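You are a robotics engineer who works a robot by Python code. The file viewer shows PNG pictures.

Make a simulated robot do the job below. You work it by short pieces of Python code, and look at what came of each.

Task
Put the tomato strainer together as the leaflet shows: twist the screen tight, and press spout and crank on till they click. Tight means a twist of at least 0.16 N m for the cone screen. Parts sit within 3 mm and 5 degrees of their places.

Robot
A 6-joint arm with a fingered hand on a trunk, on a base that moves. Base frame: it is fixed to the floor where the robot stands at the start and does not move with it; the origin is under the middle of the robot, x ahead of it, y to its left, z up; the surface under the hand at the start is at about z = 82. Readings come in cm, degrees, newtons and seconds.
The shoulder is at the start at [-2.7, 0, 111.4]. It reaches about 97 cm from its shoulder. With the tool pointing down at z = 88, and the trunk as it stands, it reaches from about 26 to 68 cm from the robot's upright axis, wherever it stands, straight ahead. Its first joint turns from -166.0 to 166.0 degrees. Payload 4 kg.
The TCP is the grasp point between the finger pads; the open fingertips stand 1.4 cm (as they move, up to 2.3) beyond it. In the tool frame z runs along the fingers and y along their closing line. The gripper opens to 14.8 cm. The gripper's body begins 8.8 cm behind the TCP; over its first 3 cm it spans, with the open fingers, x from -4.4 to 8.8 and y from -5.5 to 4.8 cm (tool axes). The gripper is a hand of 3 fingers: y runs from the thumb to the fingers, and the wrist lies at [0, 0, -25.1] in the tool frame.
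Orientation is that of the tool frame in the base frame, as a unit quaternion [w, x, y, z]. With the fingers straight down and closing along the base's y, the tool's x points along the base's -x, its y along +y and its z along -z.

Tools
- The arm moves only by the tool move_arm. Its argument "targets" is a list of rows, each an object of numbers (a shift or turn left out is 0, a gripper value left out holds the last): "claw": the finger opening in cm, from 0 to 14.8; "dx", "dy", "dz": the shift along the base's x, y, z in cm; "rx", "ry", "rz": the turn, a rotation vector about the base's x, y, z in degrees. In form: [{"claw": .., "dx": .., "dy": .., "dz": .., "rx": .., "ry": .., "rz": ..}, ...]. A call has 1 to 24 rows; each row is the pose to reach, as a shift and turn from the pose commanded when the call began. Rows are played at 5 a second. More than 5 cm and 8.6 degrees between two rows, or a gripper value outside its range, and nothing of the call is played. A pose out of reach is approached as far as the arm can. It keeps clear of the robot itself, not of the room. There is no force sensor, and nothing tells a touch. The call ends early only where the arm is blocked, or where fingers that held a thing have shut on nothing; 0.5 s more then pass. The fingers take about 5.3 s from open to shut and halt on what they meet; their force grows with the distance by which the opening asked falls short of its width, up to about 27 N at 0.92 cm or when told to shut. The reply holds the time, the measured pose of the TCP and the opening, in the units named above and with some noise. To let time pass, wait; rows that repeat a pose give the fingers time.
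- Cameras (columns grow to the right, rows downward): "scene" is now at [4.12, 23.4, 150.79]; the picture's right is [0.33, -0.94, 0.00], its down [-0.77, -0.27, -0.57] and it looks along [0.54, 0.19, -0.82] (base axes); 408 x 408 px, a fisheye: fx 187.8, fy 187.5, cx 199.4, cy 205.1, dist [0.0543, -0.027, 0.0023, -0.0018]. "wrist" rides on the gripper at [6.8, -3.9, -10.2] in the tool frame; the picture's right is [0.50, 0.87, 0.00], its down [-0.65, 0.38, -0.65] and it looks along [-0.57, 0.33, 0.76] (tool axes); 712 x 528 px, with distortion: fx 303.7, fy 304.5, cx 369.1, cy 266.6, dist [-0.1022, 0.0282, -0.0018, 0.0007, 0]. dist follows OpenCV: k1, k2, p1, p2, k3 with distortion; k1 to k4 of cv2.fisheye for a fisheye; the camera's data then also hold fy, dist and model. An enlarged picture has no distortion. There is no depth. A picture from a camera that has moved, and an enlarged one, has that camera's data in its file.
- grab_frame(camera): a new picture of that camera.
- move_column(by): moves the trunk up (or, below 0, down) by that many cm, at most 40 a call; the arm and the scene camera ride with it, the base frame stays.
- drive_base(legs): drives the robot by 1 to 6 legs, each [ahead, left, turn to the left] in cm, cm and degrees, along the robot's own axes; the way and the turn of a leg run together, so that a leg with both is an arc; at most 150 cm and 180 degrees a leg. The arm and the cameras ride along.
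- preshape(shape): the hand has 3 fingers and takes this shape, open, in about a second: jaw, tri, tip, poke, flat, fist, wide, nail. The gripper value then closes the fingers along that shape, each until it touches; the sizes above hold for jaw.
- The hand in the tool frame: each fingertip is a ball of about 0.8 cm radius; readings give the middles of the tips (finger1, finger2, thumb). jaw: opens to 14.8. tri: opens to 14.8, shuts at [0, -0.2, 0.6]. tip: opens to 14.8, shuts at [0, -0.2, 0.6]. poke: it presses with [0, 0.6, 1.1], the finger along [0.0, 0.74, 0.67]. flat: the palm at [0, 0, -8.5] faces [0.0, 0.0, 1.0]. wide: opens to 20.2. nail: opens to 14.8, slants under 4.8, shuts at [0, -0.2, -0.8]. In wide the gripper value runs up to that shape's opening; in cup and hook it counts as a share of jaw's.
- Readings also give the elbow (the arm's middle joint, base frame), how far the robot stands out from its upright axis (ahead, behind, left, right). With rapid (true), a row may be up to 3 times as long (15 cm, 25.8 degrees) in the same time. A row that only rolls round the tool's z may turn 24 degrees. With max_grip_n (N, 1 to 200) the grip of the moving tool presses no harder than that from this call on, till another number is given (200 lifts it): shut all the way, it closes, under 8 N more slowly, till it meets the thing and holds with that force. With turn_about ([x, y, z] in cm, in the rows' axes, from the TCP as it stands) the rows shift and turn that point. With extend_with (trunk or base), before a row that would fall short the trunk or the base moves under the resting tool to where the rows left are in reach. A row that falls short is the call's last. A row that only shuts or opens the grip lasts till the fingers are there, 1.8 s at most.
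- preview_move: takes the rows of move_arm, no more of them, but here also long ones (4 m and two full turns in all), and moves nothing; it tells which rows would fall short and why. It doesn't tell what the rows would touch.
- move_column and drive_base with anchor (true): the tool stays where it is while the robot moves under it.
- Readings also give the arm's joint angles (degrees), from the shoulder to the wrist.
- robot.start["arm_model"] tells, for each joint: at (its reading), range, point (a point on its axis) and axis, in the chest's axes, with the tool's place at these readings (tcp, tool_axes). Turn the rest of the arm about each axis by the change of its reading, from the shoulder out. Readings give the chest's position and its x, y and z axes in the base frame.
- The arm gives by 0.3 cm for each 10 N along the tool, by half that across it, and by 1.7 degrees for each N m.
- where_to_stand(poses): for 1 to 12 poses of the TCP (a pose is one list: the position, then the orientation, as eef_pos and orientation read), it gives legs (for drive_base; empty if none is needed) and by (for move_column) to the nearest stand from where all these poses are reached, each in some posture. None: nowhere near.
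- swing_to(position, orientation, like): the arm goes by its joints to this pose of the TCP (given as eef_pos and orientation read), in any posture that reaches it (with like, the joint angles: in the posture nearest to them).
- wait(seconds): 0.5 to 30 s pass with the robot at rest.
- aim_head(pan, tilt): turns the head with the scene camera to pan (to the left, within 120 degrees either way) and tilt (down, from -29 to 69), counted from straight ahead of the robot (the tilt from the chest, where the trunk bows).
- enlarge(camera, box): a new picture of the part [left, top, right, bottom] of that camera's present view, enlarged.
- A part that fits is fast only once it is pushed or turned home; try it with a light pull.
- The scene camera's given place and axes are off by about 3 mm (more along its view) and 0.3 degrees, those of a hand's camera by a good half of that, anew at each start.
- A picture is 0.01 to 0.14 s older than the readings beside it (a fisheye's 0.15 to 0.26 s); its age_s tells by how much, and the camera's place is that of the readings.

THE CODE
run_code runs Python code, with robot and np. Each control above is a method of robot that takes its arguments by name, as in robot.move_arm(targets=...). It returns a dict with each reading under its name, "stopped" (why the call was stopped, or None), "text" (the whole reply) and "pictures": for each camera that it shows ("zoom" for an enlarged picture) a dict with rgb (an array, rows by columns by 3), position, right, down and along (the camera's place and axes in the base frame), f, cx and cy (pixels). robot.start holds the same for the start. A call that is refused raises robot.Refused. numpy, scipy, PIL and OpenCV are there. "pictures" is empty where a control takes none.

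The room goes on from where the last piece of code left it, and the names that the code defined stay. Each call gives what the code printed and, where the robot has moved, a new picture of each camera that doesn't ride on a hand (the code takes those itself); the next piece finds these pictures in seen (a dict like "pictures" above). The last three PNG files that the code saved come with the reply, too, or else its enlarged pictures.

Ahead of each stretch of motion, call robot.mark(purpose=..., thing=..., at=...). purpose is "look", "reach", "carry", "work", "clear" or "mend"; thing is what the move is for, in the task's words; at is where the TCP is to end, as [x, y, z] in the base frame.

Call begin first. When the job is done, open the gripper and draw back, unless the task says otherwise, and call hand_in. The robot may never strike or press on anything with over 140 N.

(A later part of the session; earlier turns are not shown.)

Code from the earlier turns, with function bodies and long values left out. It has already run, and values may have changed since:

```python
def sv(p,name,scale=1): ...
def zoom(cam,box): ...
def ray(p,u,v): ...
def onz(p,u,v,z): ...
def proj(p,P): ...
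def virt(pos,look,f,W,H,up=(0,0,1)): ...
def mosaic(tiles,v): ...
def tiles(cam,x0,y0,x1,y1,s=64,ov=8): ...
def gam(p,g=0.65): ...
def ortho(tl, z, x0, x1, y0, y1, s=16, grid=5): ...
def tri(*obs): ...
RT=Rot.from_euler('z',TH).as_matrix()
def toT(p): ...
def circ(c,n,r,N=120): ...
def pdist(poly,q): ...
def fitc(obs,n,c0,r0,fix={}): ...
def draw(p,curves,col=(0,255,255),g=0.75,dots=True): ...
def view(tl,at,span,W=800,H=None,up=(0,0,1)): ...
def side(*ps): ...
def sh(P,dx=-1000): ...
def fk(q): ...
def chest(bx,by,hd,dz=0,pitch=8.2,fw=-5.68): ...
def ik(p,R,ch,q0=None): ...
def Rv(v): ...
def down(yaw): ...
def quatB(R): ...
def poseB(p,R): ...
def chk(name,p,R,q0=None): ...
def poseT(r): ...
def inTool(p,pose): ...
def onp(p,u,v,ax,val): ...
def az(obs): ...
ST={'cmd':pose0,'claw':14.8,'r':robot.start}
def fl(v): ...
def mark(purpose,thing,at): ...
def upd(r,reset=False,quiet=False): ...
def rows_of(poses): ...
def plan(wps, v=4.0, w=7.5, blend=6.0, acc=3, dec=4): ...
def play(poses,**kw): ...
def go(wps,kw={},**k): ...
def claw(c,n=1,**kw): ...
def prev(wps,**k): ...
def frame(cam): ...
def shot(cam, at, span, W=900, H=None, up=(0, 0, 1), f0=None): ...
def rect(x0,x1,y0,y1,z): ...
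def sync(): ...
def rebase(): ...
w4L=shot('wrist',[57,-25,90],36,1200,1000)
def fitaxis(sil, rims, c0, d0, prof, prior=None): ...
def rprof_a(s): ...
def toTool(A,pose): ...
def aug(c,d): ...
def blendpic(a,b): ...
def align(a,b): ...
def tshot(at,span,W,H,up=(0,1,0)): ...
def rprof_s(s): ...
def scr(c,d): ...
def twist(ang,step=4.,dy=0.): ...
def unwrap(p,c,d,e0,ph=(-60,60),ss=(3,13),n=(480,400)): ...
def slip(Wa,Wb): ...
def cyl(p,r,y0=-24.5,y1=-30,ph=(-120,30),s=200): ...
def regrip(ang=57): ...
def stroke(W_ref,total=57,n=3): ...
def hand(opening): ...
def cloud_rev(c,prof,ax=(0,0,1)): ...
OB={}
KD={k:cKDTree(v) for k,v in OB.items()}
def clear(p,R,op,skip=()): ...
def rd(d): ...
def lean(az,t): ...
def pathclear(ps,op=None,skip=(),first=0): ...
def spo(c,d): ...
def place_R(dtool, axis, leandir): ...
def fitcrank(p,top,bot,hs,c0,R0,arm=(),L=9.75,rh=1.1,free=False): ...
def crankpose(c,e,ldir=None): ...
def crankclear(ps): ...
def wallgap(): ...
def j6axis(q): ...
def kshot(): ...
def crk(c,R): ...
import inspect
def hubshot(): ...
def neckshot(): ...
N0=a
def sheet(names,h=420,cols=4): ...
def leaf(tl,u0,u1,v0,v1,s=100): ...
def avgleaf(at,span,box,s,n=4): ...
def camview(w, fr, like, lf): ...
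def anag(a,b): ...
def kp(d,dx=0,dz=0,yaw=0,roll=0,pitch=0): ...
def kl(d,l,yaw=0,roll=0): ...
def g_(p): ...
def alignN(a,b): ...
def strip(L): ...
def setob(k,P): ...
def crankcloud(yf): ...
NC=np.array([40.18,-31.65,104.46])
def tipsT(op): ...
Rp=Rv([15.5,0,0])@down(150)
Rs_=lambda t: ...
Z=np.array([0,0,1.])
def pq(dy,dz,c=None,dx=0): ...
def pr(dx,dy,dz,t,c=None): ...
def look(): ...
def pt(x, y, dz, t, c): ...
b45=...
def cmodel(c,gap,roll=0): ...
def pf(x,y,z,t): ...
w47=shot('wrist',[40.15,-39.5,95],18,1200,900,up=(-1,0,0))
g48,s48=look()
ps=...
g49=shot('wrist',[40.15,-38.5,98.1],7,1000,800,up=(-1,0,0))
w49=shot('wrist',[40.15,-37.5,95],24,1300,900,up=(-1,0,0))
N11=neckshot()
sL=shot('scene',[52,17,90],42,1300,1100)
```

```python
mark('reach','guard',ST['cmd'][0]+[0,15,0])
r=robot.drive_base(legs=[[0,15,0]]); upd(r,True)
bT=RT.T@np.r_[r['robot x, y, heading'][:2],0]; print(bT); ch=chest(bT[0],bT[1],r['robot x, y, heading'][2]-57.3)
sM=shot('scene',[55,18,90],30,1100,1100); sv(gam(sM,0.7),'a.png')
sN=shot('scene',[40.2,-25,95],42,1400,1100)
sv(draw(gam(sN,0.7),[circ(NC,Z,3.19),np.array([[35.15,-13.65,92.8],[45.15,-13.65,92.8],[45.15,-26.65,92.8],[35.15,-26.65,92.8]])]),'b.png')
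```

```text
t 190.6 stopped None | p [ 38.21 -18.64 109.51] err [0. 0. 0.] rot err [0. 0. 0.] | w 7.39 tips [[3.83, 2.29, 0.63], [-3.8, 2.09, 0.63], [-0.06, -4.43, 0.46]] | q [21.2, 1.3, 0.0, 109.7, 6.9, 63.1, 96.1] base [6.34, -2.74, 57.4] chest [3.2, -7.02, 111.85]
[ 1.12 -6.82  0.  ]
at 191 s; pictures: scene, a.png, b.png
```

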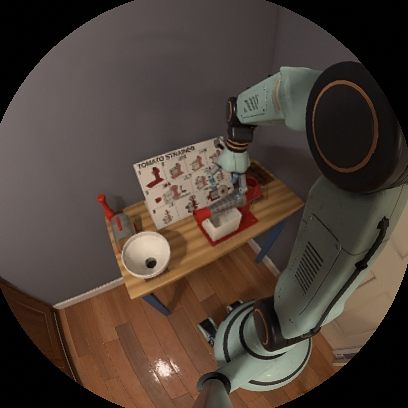

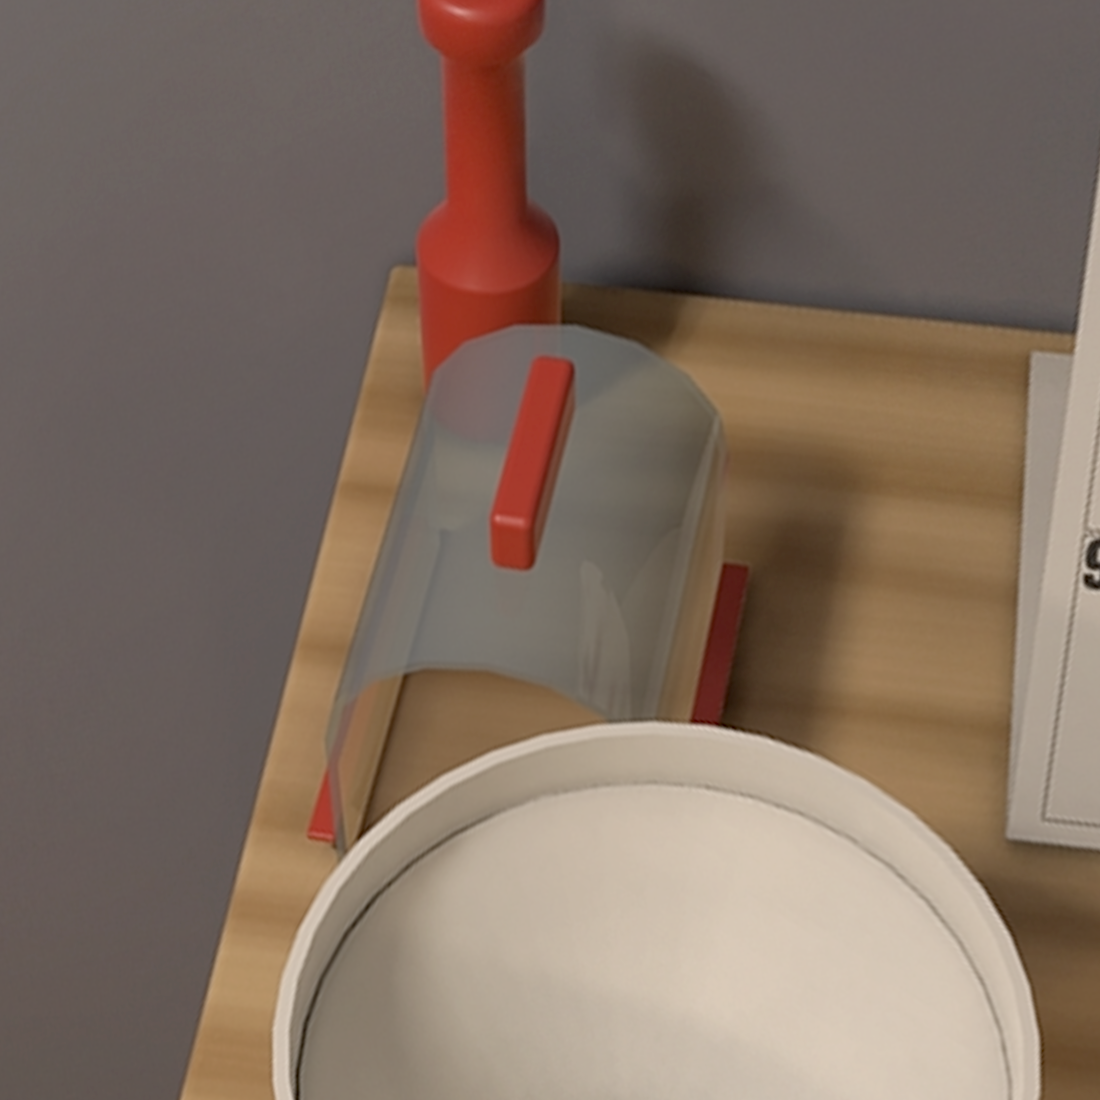

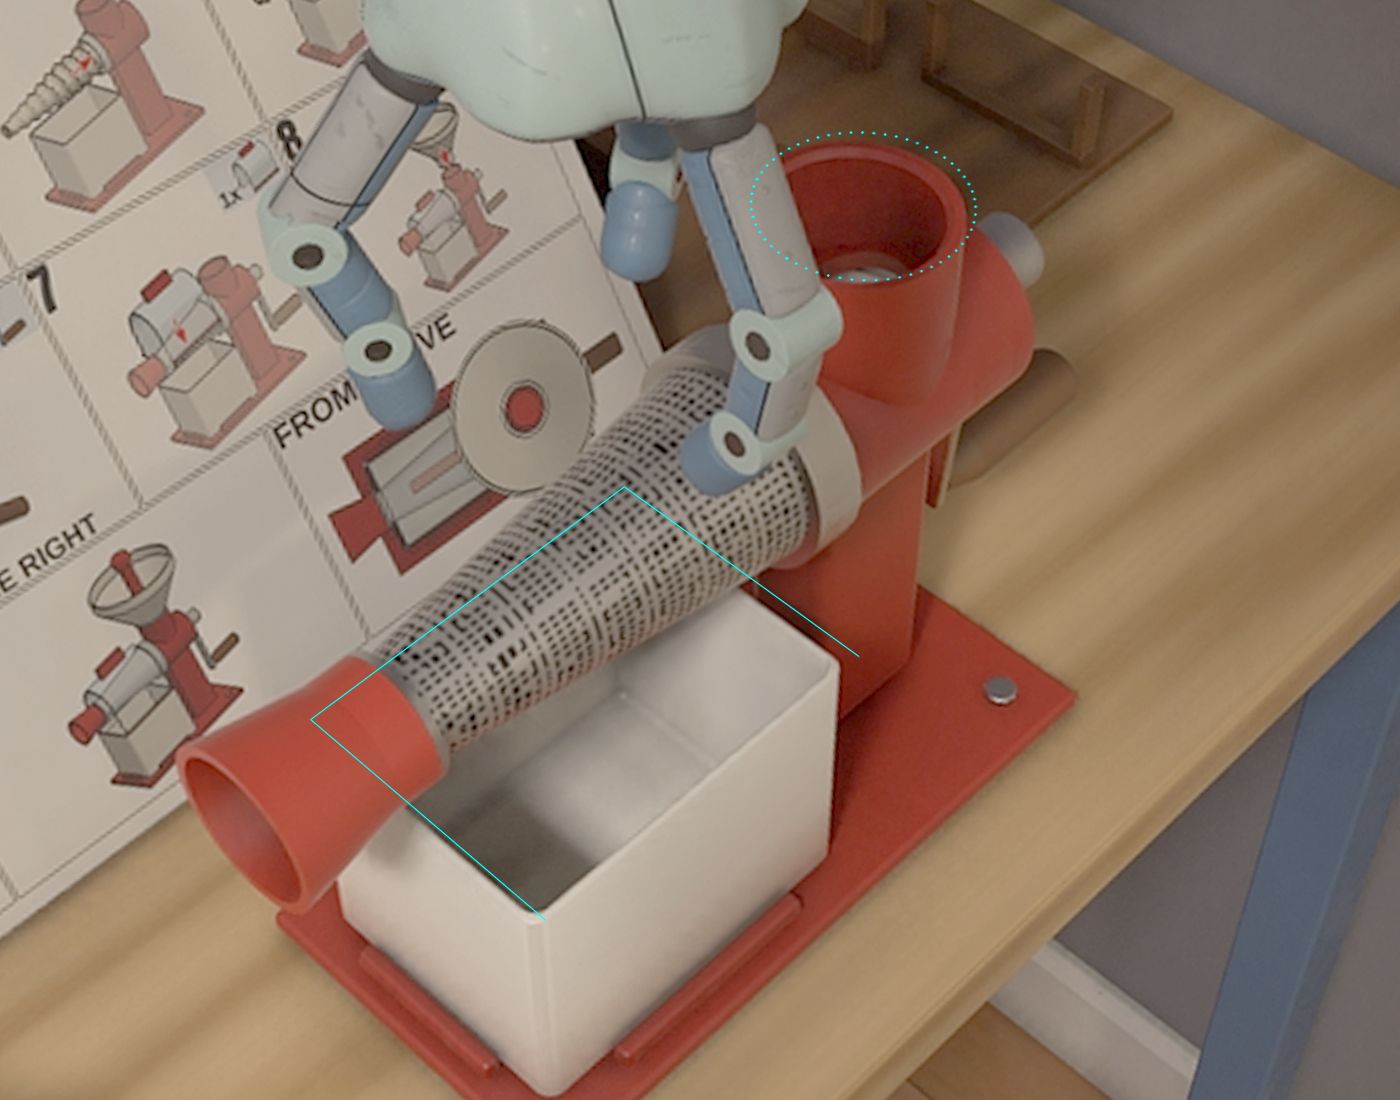

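```python
f=sync(); w50=shot('wrist',[41,-21,93],30,1500,1100,up=(-1,0,0)); print(f['position'])
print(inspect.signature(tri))
for a_,b_ in [((622,438),(513,519)),((704,323),(555,360)),((622,482),(513,567))]:
    o1_,d1=ray(sL,*a_); o2_,d2=ray(sM,*b_); t=np.linalg.lstsq(np.c_[d1,-d2],o2_-o1_,rcond=None)[0]; print(o1_+t[0]*d1,o2_+t[1]*d2, onz(sM,*b_,95))
Rg=down(180)
wp=[([43,0,111],down(163),5.5),([52,15,108],down(177),4),([55,18.1,100.5],Rg,3.4)]
ps=plan(wp); print(len(ps)); pathclear(ps)
mark('reach','guard',[55,18.1,100.5]); r=play(ps)
f=sync(); print(f['position']); w51=shot('wrist',[54,18,89],26,1400,1200,up=(-1,0,0)); w51h=shot('wrist',[38,12.7,92],24,1000,1000,up=(0,0,1))
sv(gam(w50,0.7),'a.png'); sv(gam(w51,0.7),'b.png'); sv(gam(w51h,0.7),'c.png')
```

```text
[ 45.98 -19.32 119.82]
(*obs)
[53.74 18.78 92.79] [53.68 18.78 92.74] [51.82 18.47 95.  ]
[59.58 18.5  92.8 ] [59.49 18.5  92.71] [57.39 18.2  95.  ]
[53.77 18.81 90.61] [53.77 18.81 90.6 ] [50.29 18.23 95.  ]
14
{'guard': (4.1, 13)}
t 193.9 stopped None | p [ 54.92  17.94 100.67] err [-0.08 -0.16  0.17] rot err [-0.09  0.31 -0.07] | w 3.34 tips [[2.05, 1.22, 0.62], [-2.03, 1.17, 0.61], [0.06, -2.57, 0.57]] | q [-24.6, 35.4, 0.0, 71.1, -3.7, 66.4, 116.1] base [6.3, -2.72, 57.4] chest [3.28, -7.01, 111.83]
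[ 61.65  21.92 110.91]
at 194 s; pictures: scene, a.png, b.png, c.png
```

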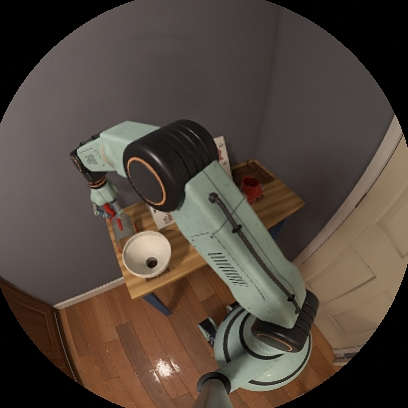

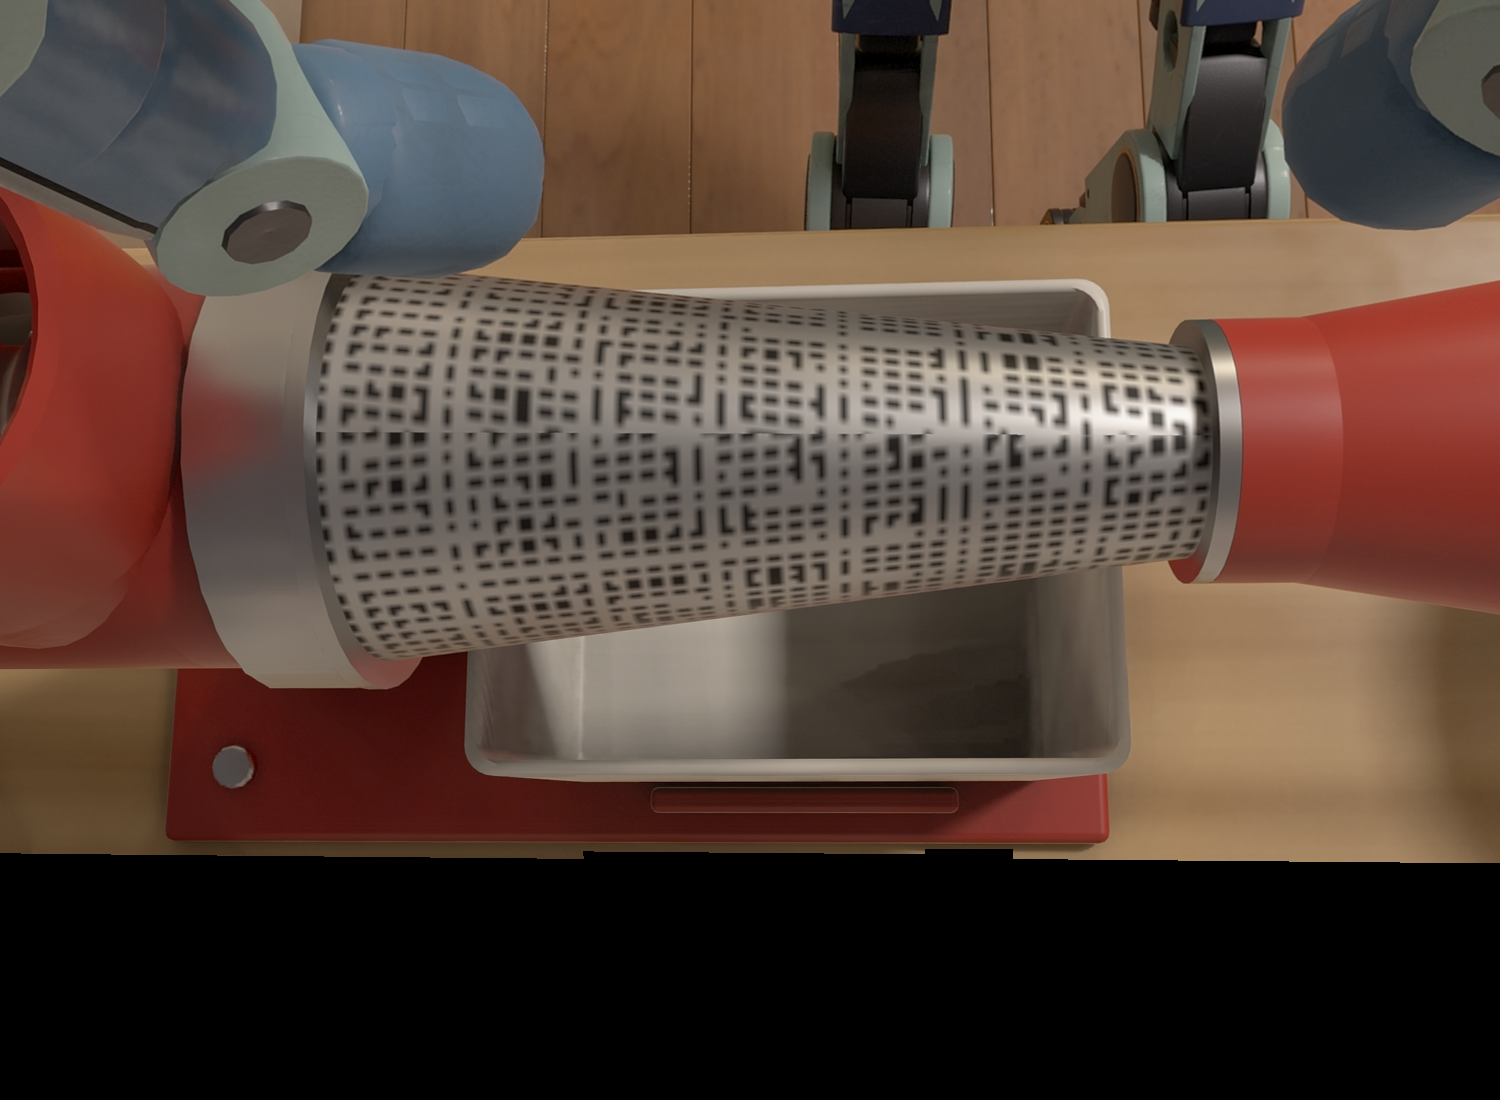

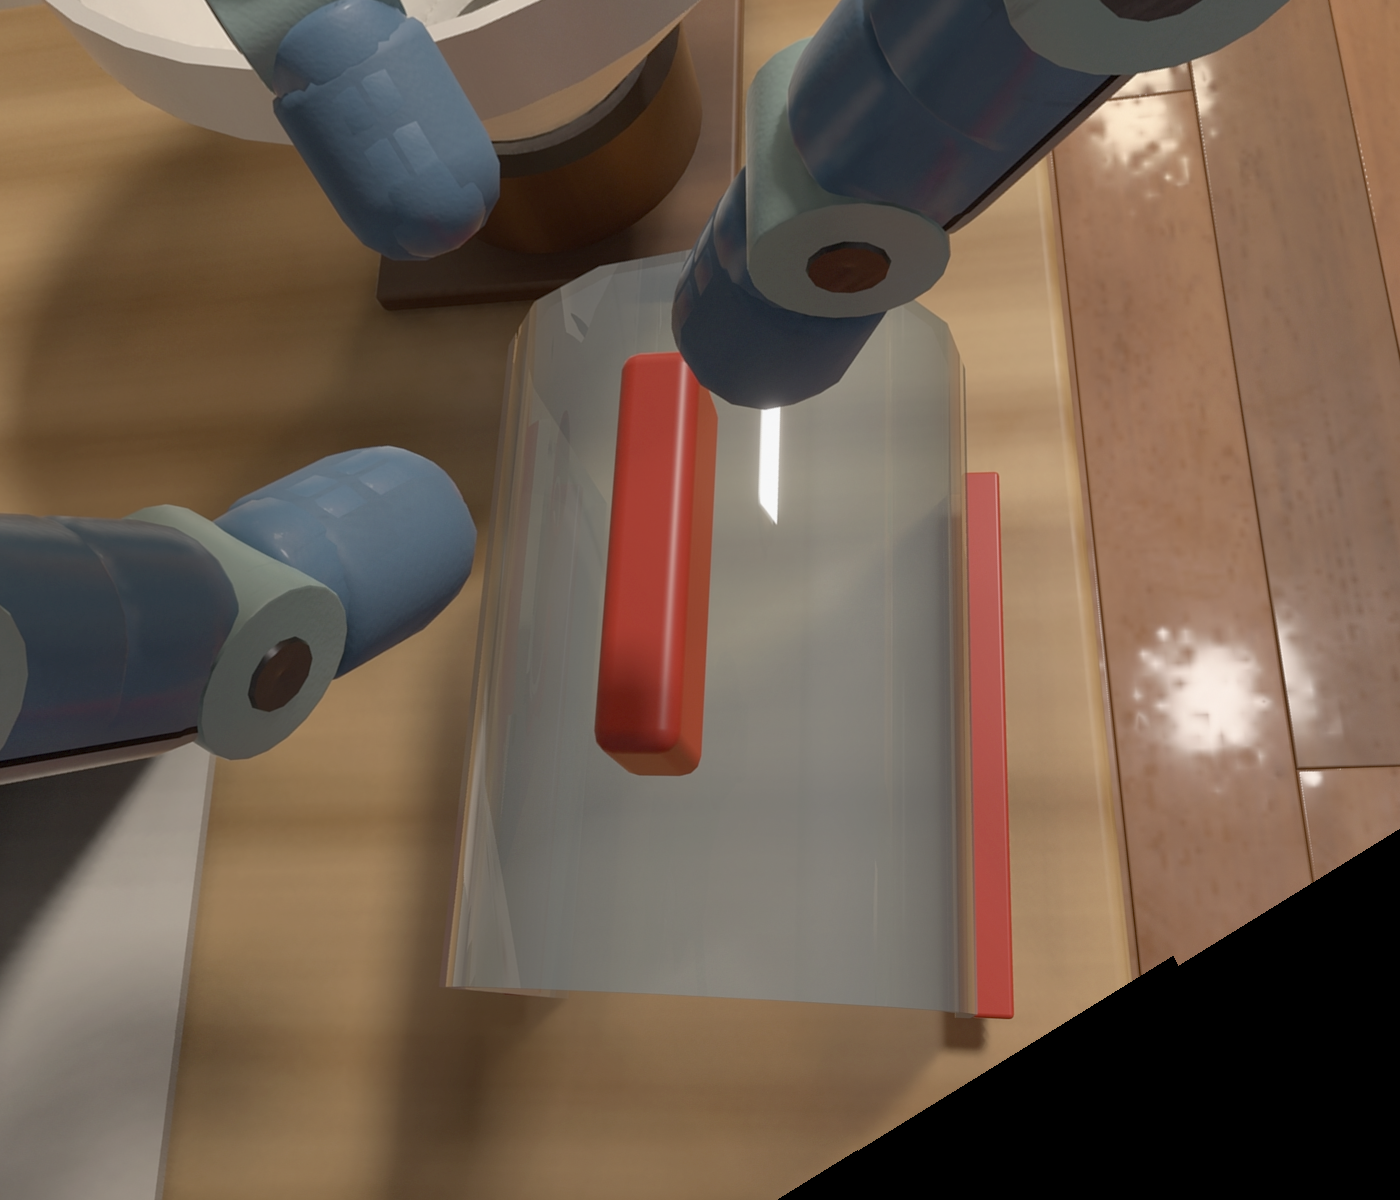

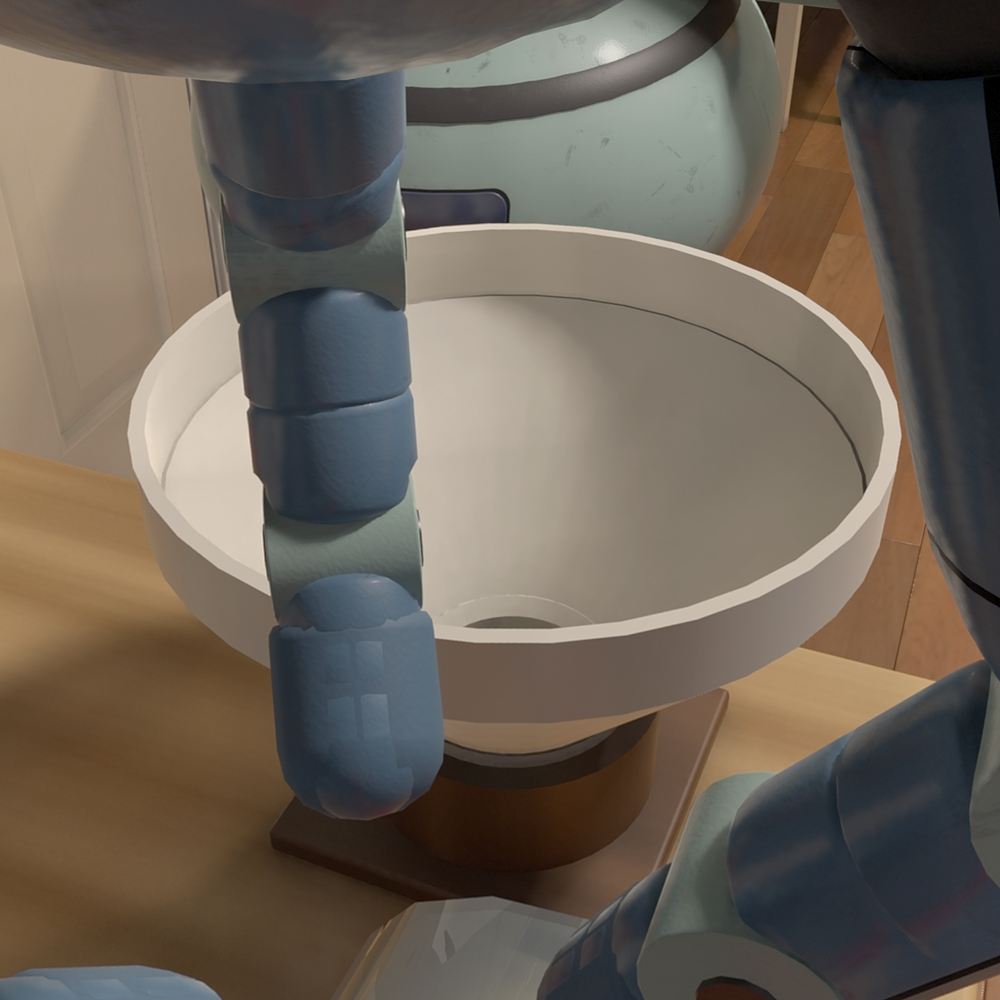

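```python
print('near end',tri((sM,513,517),(w51,657,355)),tri((sL,622,436),(w51,657,355)))
print('far end',tri((sM,555,359),(w51,636,747)),tri((sL,704,322),(w51,636,747)))
print('ledge near-left',tri((sM,308,834),(w51,998,473)))
for z in (94.6,95.0):
    print(z,[onz(w51,*q,z) for q in [(624,370),(690,385),(596,730),(675,730),(657,354),(636,750)]])
for z in (83.2,83.5):
    print(z,[onz(w51,*q,z) for q in [(998,473),(1013,1018),(977,1016)]],[onz(sM,*q,z) for q in [(308,834),(749,566),(724,565)]])
print('tub',[onz(w50,*q,92.8) for q in [(467,700),(479,700),(1128,700),(1115,700),(600,773),(600,759),(1000,772),(1000,758),(700,289),(1050,280),(1050,289)]])
print('hop',fitc([(w51h,[(520,223),(650,237),(760,270),(850,330),(895,400),(900,460),(860,540),(760,598),(640,632),(520,643),(200,555),(140,480),(128,430),(150,360),(210,303)]),(sL,[(580,607),(450,632),(330,710),(265,840),(720,638),(830,720),(890,850)]),(sM,[(650,721),(500,752),(360,848),(285,975),(274,1050),(800,748),(950,840),(1030,980)])],Z,[37.8,12.7,95],8.4))
sv(leaf(w4L['tiles'],22.5,27,12,16.6,250),'a.png')
sv(ortho(w50['tiles'],92.8,33,48,-29,-11,60,1),'b.png')
```

```text
near end (array([52.13, 18.45, 94.73]), [0.07, 0.07]) (array([52.19, 18.22, 94.69]), [0.17, 0.17])
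far end (array([57.94, 18.19, 94.48]), [0.09, 0.09]) (array([58.02, 17.98, 94.45]), [0.13, 0.13])
ledge near-left (array([49.3 , 24.01, 83.22]), [0.0, 0.0])
94.6 [array([52.26, 17.86, 94.6 ]), array([52.61, 18.86, 94.6 ]), array([57.74, 17.58, 94.6 ]), array([57.78, 18.67, 94.6 ]), array([52.05, 18.36, 94.6 ]), array([58.04, 18.14, 94.6 ])]
95.0 [array([52.49, 17.96, 95.  ]), array([52.83, 18.93, 95.  ]), array([57.84, 17.68, 95.  ]), array([57.88, 18.75, 95.  ]), array([52.28, 18.45, 95.  ]), array([58.12, 18.23, 95.  ])]
83.2 [array([49.29, 24.01, 83.2 ]), array([61.32, 23.41, 83.2 ]), array([61.28, 22.7 , 83.2 ])] [array([49.32, 24.02, 83.2 ]), array([60.71, 12.75, 83.2 ]), array([60.64, 13.5 , 83.2 ])]
83.5 [array([49.43, 23.99, 83.5 ]), array([61.33, 23.39, 83.5 ]), array([61.29, 22.69, 83.5 ])] [array([49.12, 23.96, 83.5 ]), array([60.47, 12.74, 83.5 ]), array([60.4 , 13.49, 83.5 ])]
tub [array([ 43.96, -26.67,  92.8 ]), array([ 43.96, -26.43,  92.8 ]), array([ 44.02, -13.65,  92.8 ]), array([ 44.02, -13.9 ,  92.8 ]), array([ 45.4 , -23.96,  92.8 ]), array([ 45.13, -23.97,  92.8 ]), array([ 45.4 , -16.16,  92.8 ]), array([ 45.13, -16.15,  92.8 ]), array([ 35.4 , -22.05,  92.8 ]), array([ 35.38, -14.81,  92.8 ]), array([ 35.58, -14.81,  92.8 ])]
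hop (array([37.56, 12.87, 94.95,  8.58]), 5.05879877788302)
at 194 s; pictures: a.png, b.png
```

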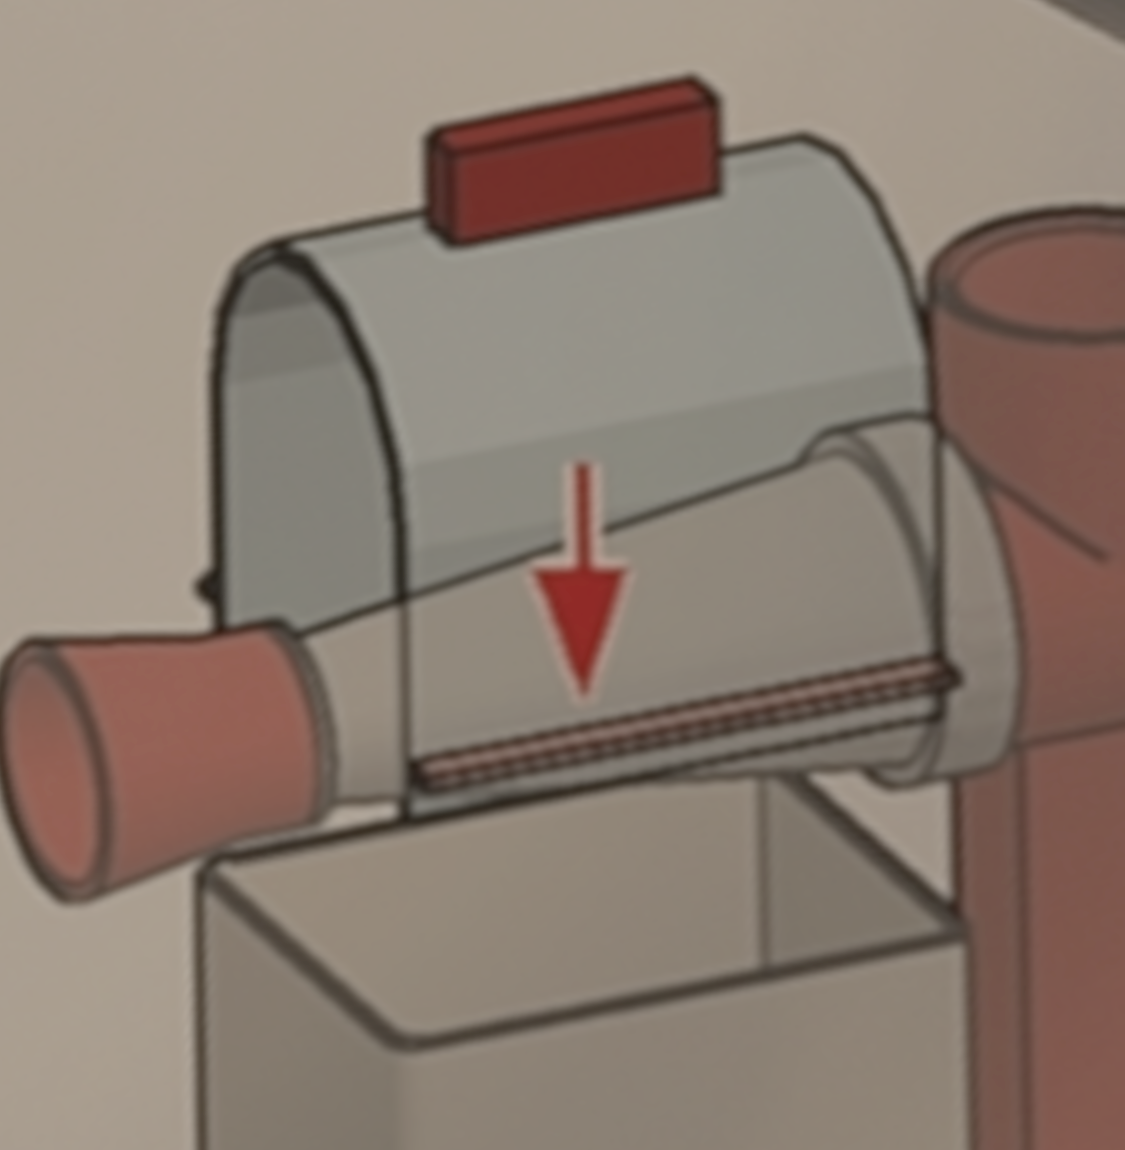

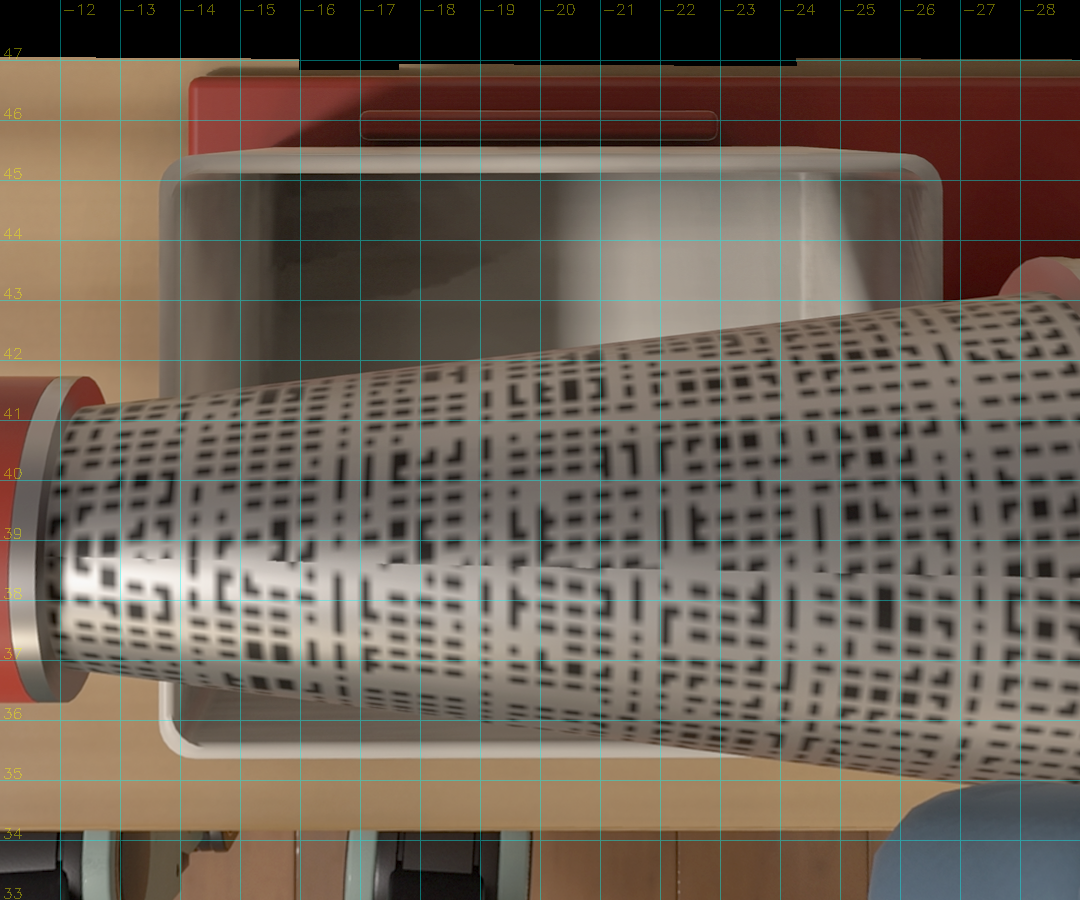

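```python
Rg=down(177.1); Pg=np.array([54.93,17.8,94.15])
print(rd(clear(Pg,Rg,3.4,('guard',))))
mark('reach','guard',Pg); go([(Pg,Rg,3.0)],v=2.2)
f=sync(); W52=f; w52=shot('wrist',[54,18,89],26,1400,1200,up=(-1,0,0))
r=claw(0,1,max_grip_n=10)
f=sync(); W53=f; w53=shot('wrist',[54,18,89],26,1400,1200,up=(-1,0,0))
sv(gam(w53,0.7),'a.png'); sv(blendpic(W52,W53),'b.png',2)
```

```text
{'hopper': 3.5}
6 rows
t 195.4 stopped None | p [54.87 17.75 94.17] err [-0.06 -0.05  0.02] rot err [0.17 0.3  0.37] | w 3.04 tips [[1.9, 1.18, 0.66], [-1.97, 1.08, 0.57], [0.01, -2.34, 0.57]] | q [-23.9, 39.0, 0.0, 75.7, -3.6, 58.0, 118.3] base [6.3, -2.72, 57.4] chest [3.29, -7.0, 111.83]
t 197.3 stopped None | p [54.86 17.75 94.17] err [-0.07 -0.05  0.02] rot err [0.17 0.3  0.37] | w 1.54 tips [[0.73, 0.57, 0.28], [-0.57, 0.67, 0.52], [0.01, -1.67, 0.5]] | q [-23.9, 38.9, 0.0, 75.8, -3.6, 57.9, 118.3] base [6.3, -2.72, 57.4] chest [3.28, -7.0, 111.83]
at 197 s; pictures: scene, a.png, b.png
```

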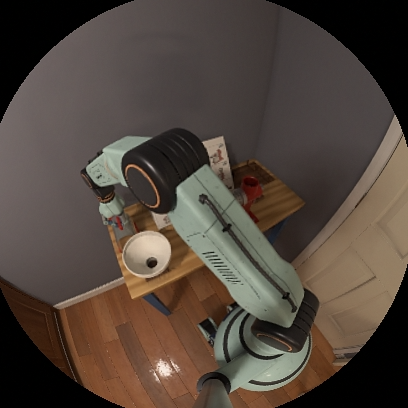

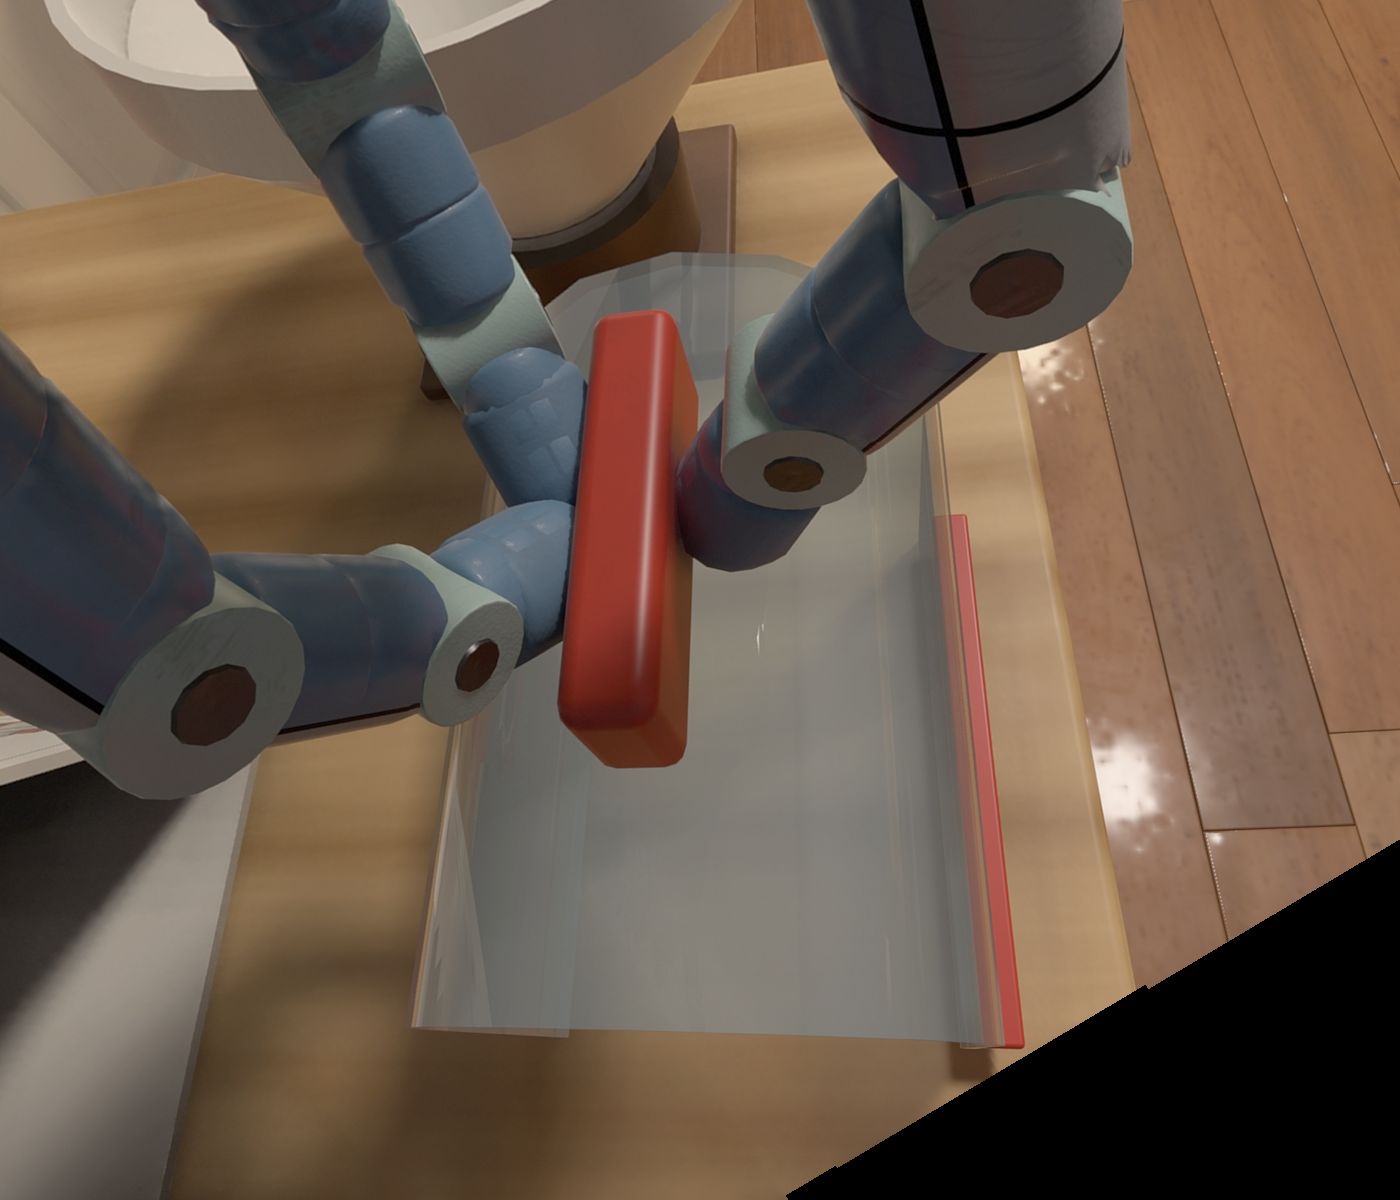

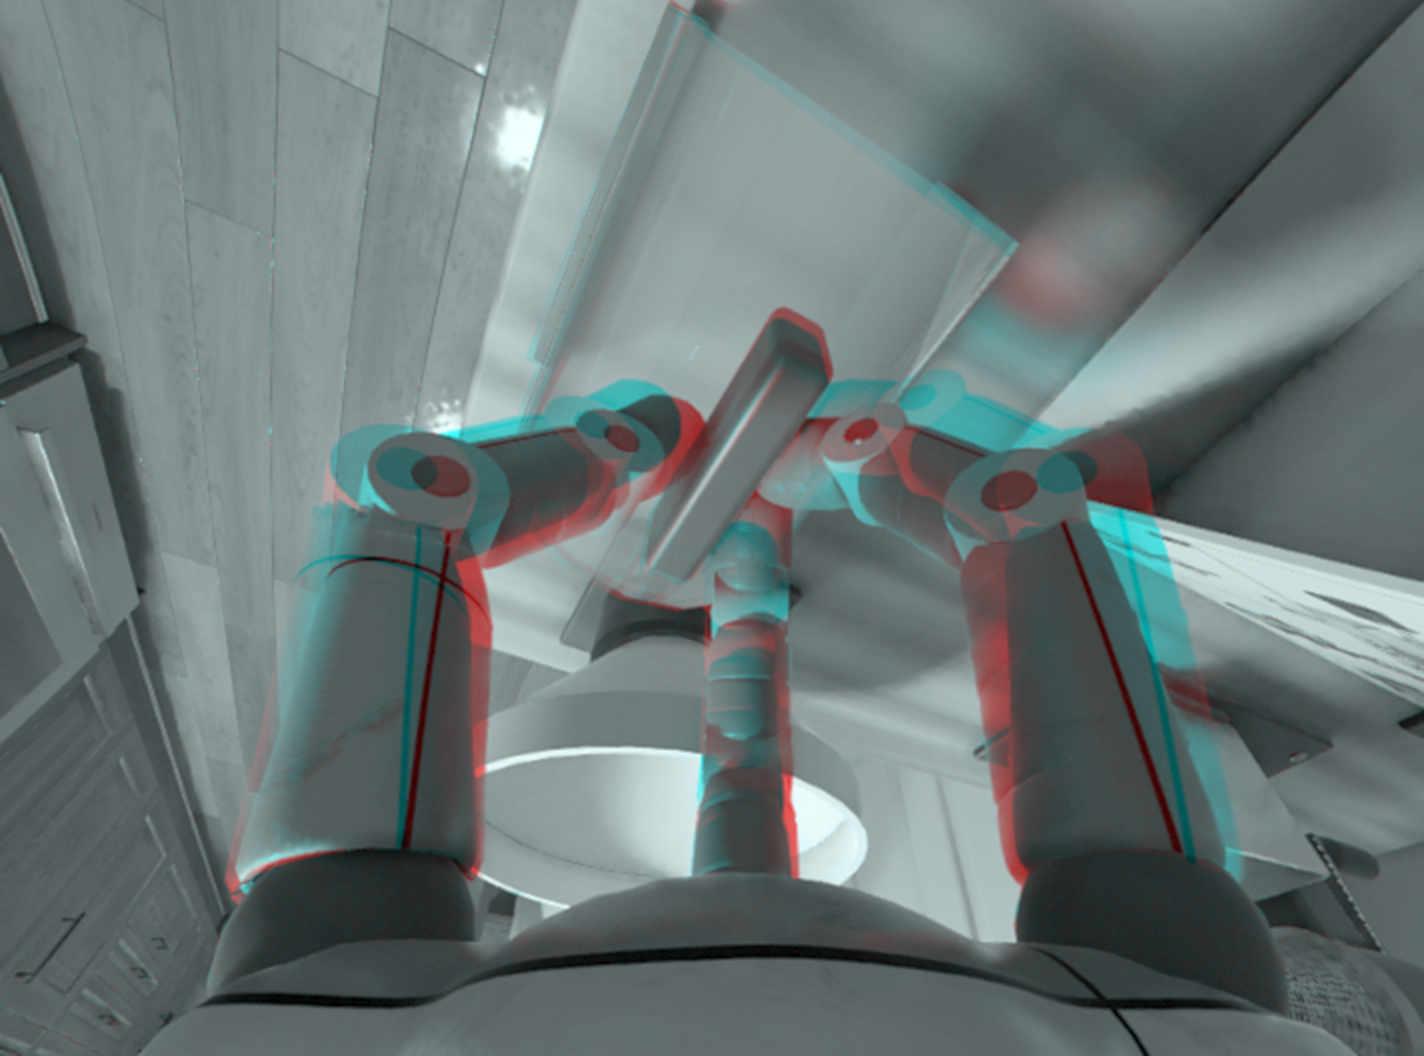

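```python
pose53=ST['pose']
# guard model: origin at the bottom centre, x along its length
ARC=[(4.62*np.cos(a),5.9+4.62*np.sin(a)) for a in np.linspace(0,np.pi,13)]
PROF=[(4.62,0),(4.62,3)]+ARC+[(-4.62,3),(-4.62,0)]
GC=np.array([[x,y,z] for x in np.linspace(-6,6,13) for y,z in PROF+[(5.35,1.1),(-5.35,1.1)]])
Rg0=Rv([0,0,-2.9]); cg0=np.array([55.02,18.37,82.0]); cg=pose53[1].T@(cg0-pose53[0]); Rgt=pose53[1].T@Rg0
def heldclear(ps,C,c,Rt,skip=(),first=0):
    out={}
    for i,(p,R,_) in enumerate(ps):
        if i<first: continue
        X=(C@Rt.T+c)@R.T+p
        for k,t in KD.items():
            if k in skip: continue
            v=t.query(X)[0].min()
            if k not in out or v<out[k][0]: out[k]=(round(float(v),1),i)
    print('held',{k:v for k,v in out.items() if v[0]<8})
OB.pop('guard'); KD.pop('guard')
TUB=np.array([40.3,-20.15,91.85])
def gpose(c): R=Rv([0,0,-90])@Rgt.T; return np.array(c)-R@cg,R
pE,RE=gpose(TUB+[0,0,9.0])
wp=[(Pg+[0,0,17],down(176)),([45,5,115.5],down(130)),(pE+[0,3,3.2],RE),(pE,RE)]
ps=plan(wp,v=3.5,w=6.5,blend=5); print(len(ps),pE); heldclear(ps,GC,cg,Rgt); pathclear(ps,1.5)
mark('carry','guard',pE); r=play(ps)
f=sync(); W54=f; w54=shot('wrist',ST['pose'][0]+[0,0,-8],26,1400,1200,up=(0,1,0)); s54=shot('scene',[40.3,-20,102],34,1200,1200)
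sv(gam(w54,0.7),'a.png'); sv(blendpic(W52,W54),'b.png',2); sv(gam(s54,0.7),'c.png')
```

```text
23 [ 39.45 -19.9  112.99]
held {'leaflet': (6.3, 7), 'pusher': (4.1, 2), 'hopper': (2.8, 4), 'body': (1.7, 22)}
{'hopper': (4.7, 0)}
t 202.6 stopped None | p [ 39.49 -20.03 113.04] err [ 0.04 -0.13  0.05] rot err [0.06 0.24 0.32] | w 1.47 tips [[0.88, 0.53, 0.25], [-0.61, 0.47, 0.56], [0.0, -1.83, 0.63]] | q [20.6, 0.8, 0.0, 104.1, 3.5, 67.5, 157.8] base [6.3, -2.72, 57.4] chest [3.28, -7.0, 111.83]
at 203 s; pictures: scene, a.png, b.png, c.png
```

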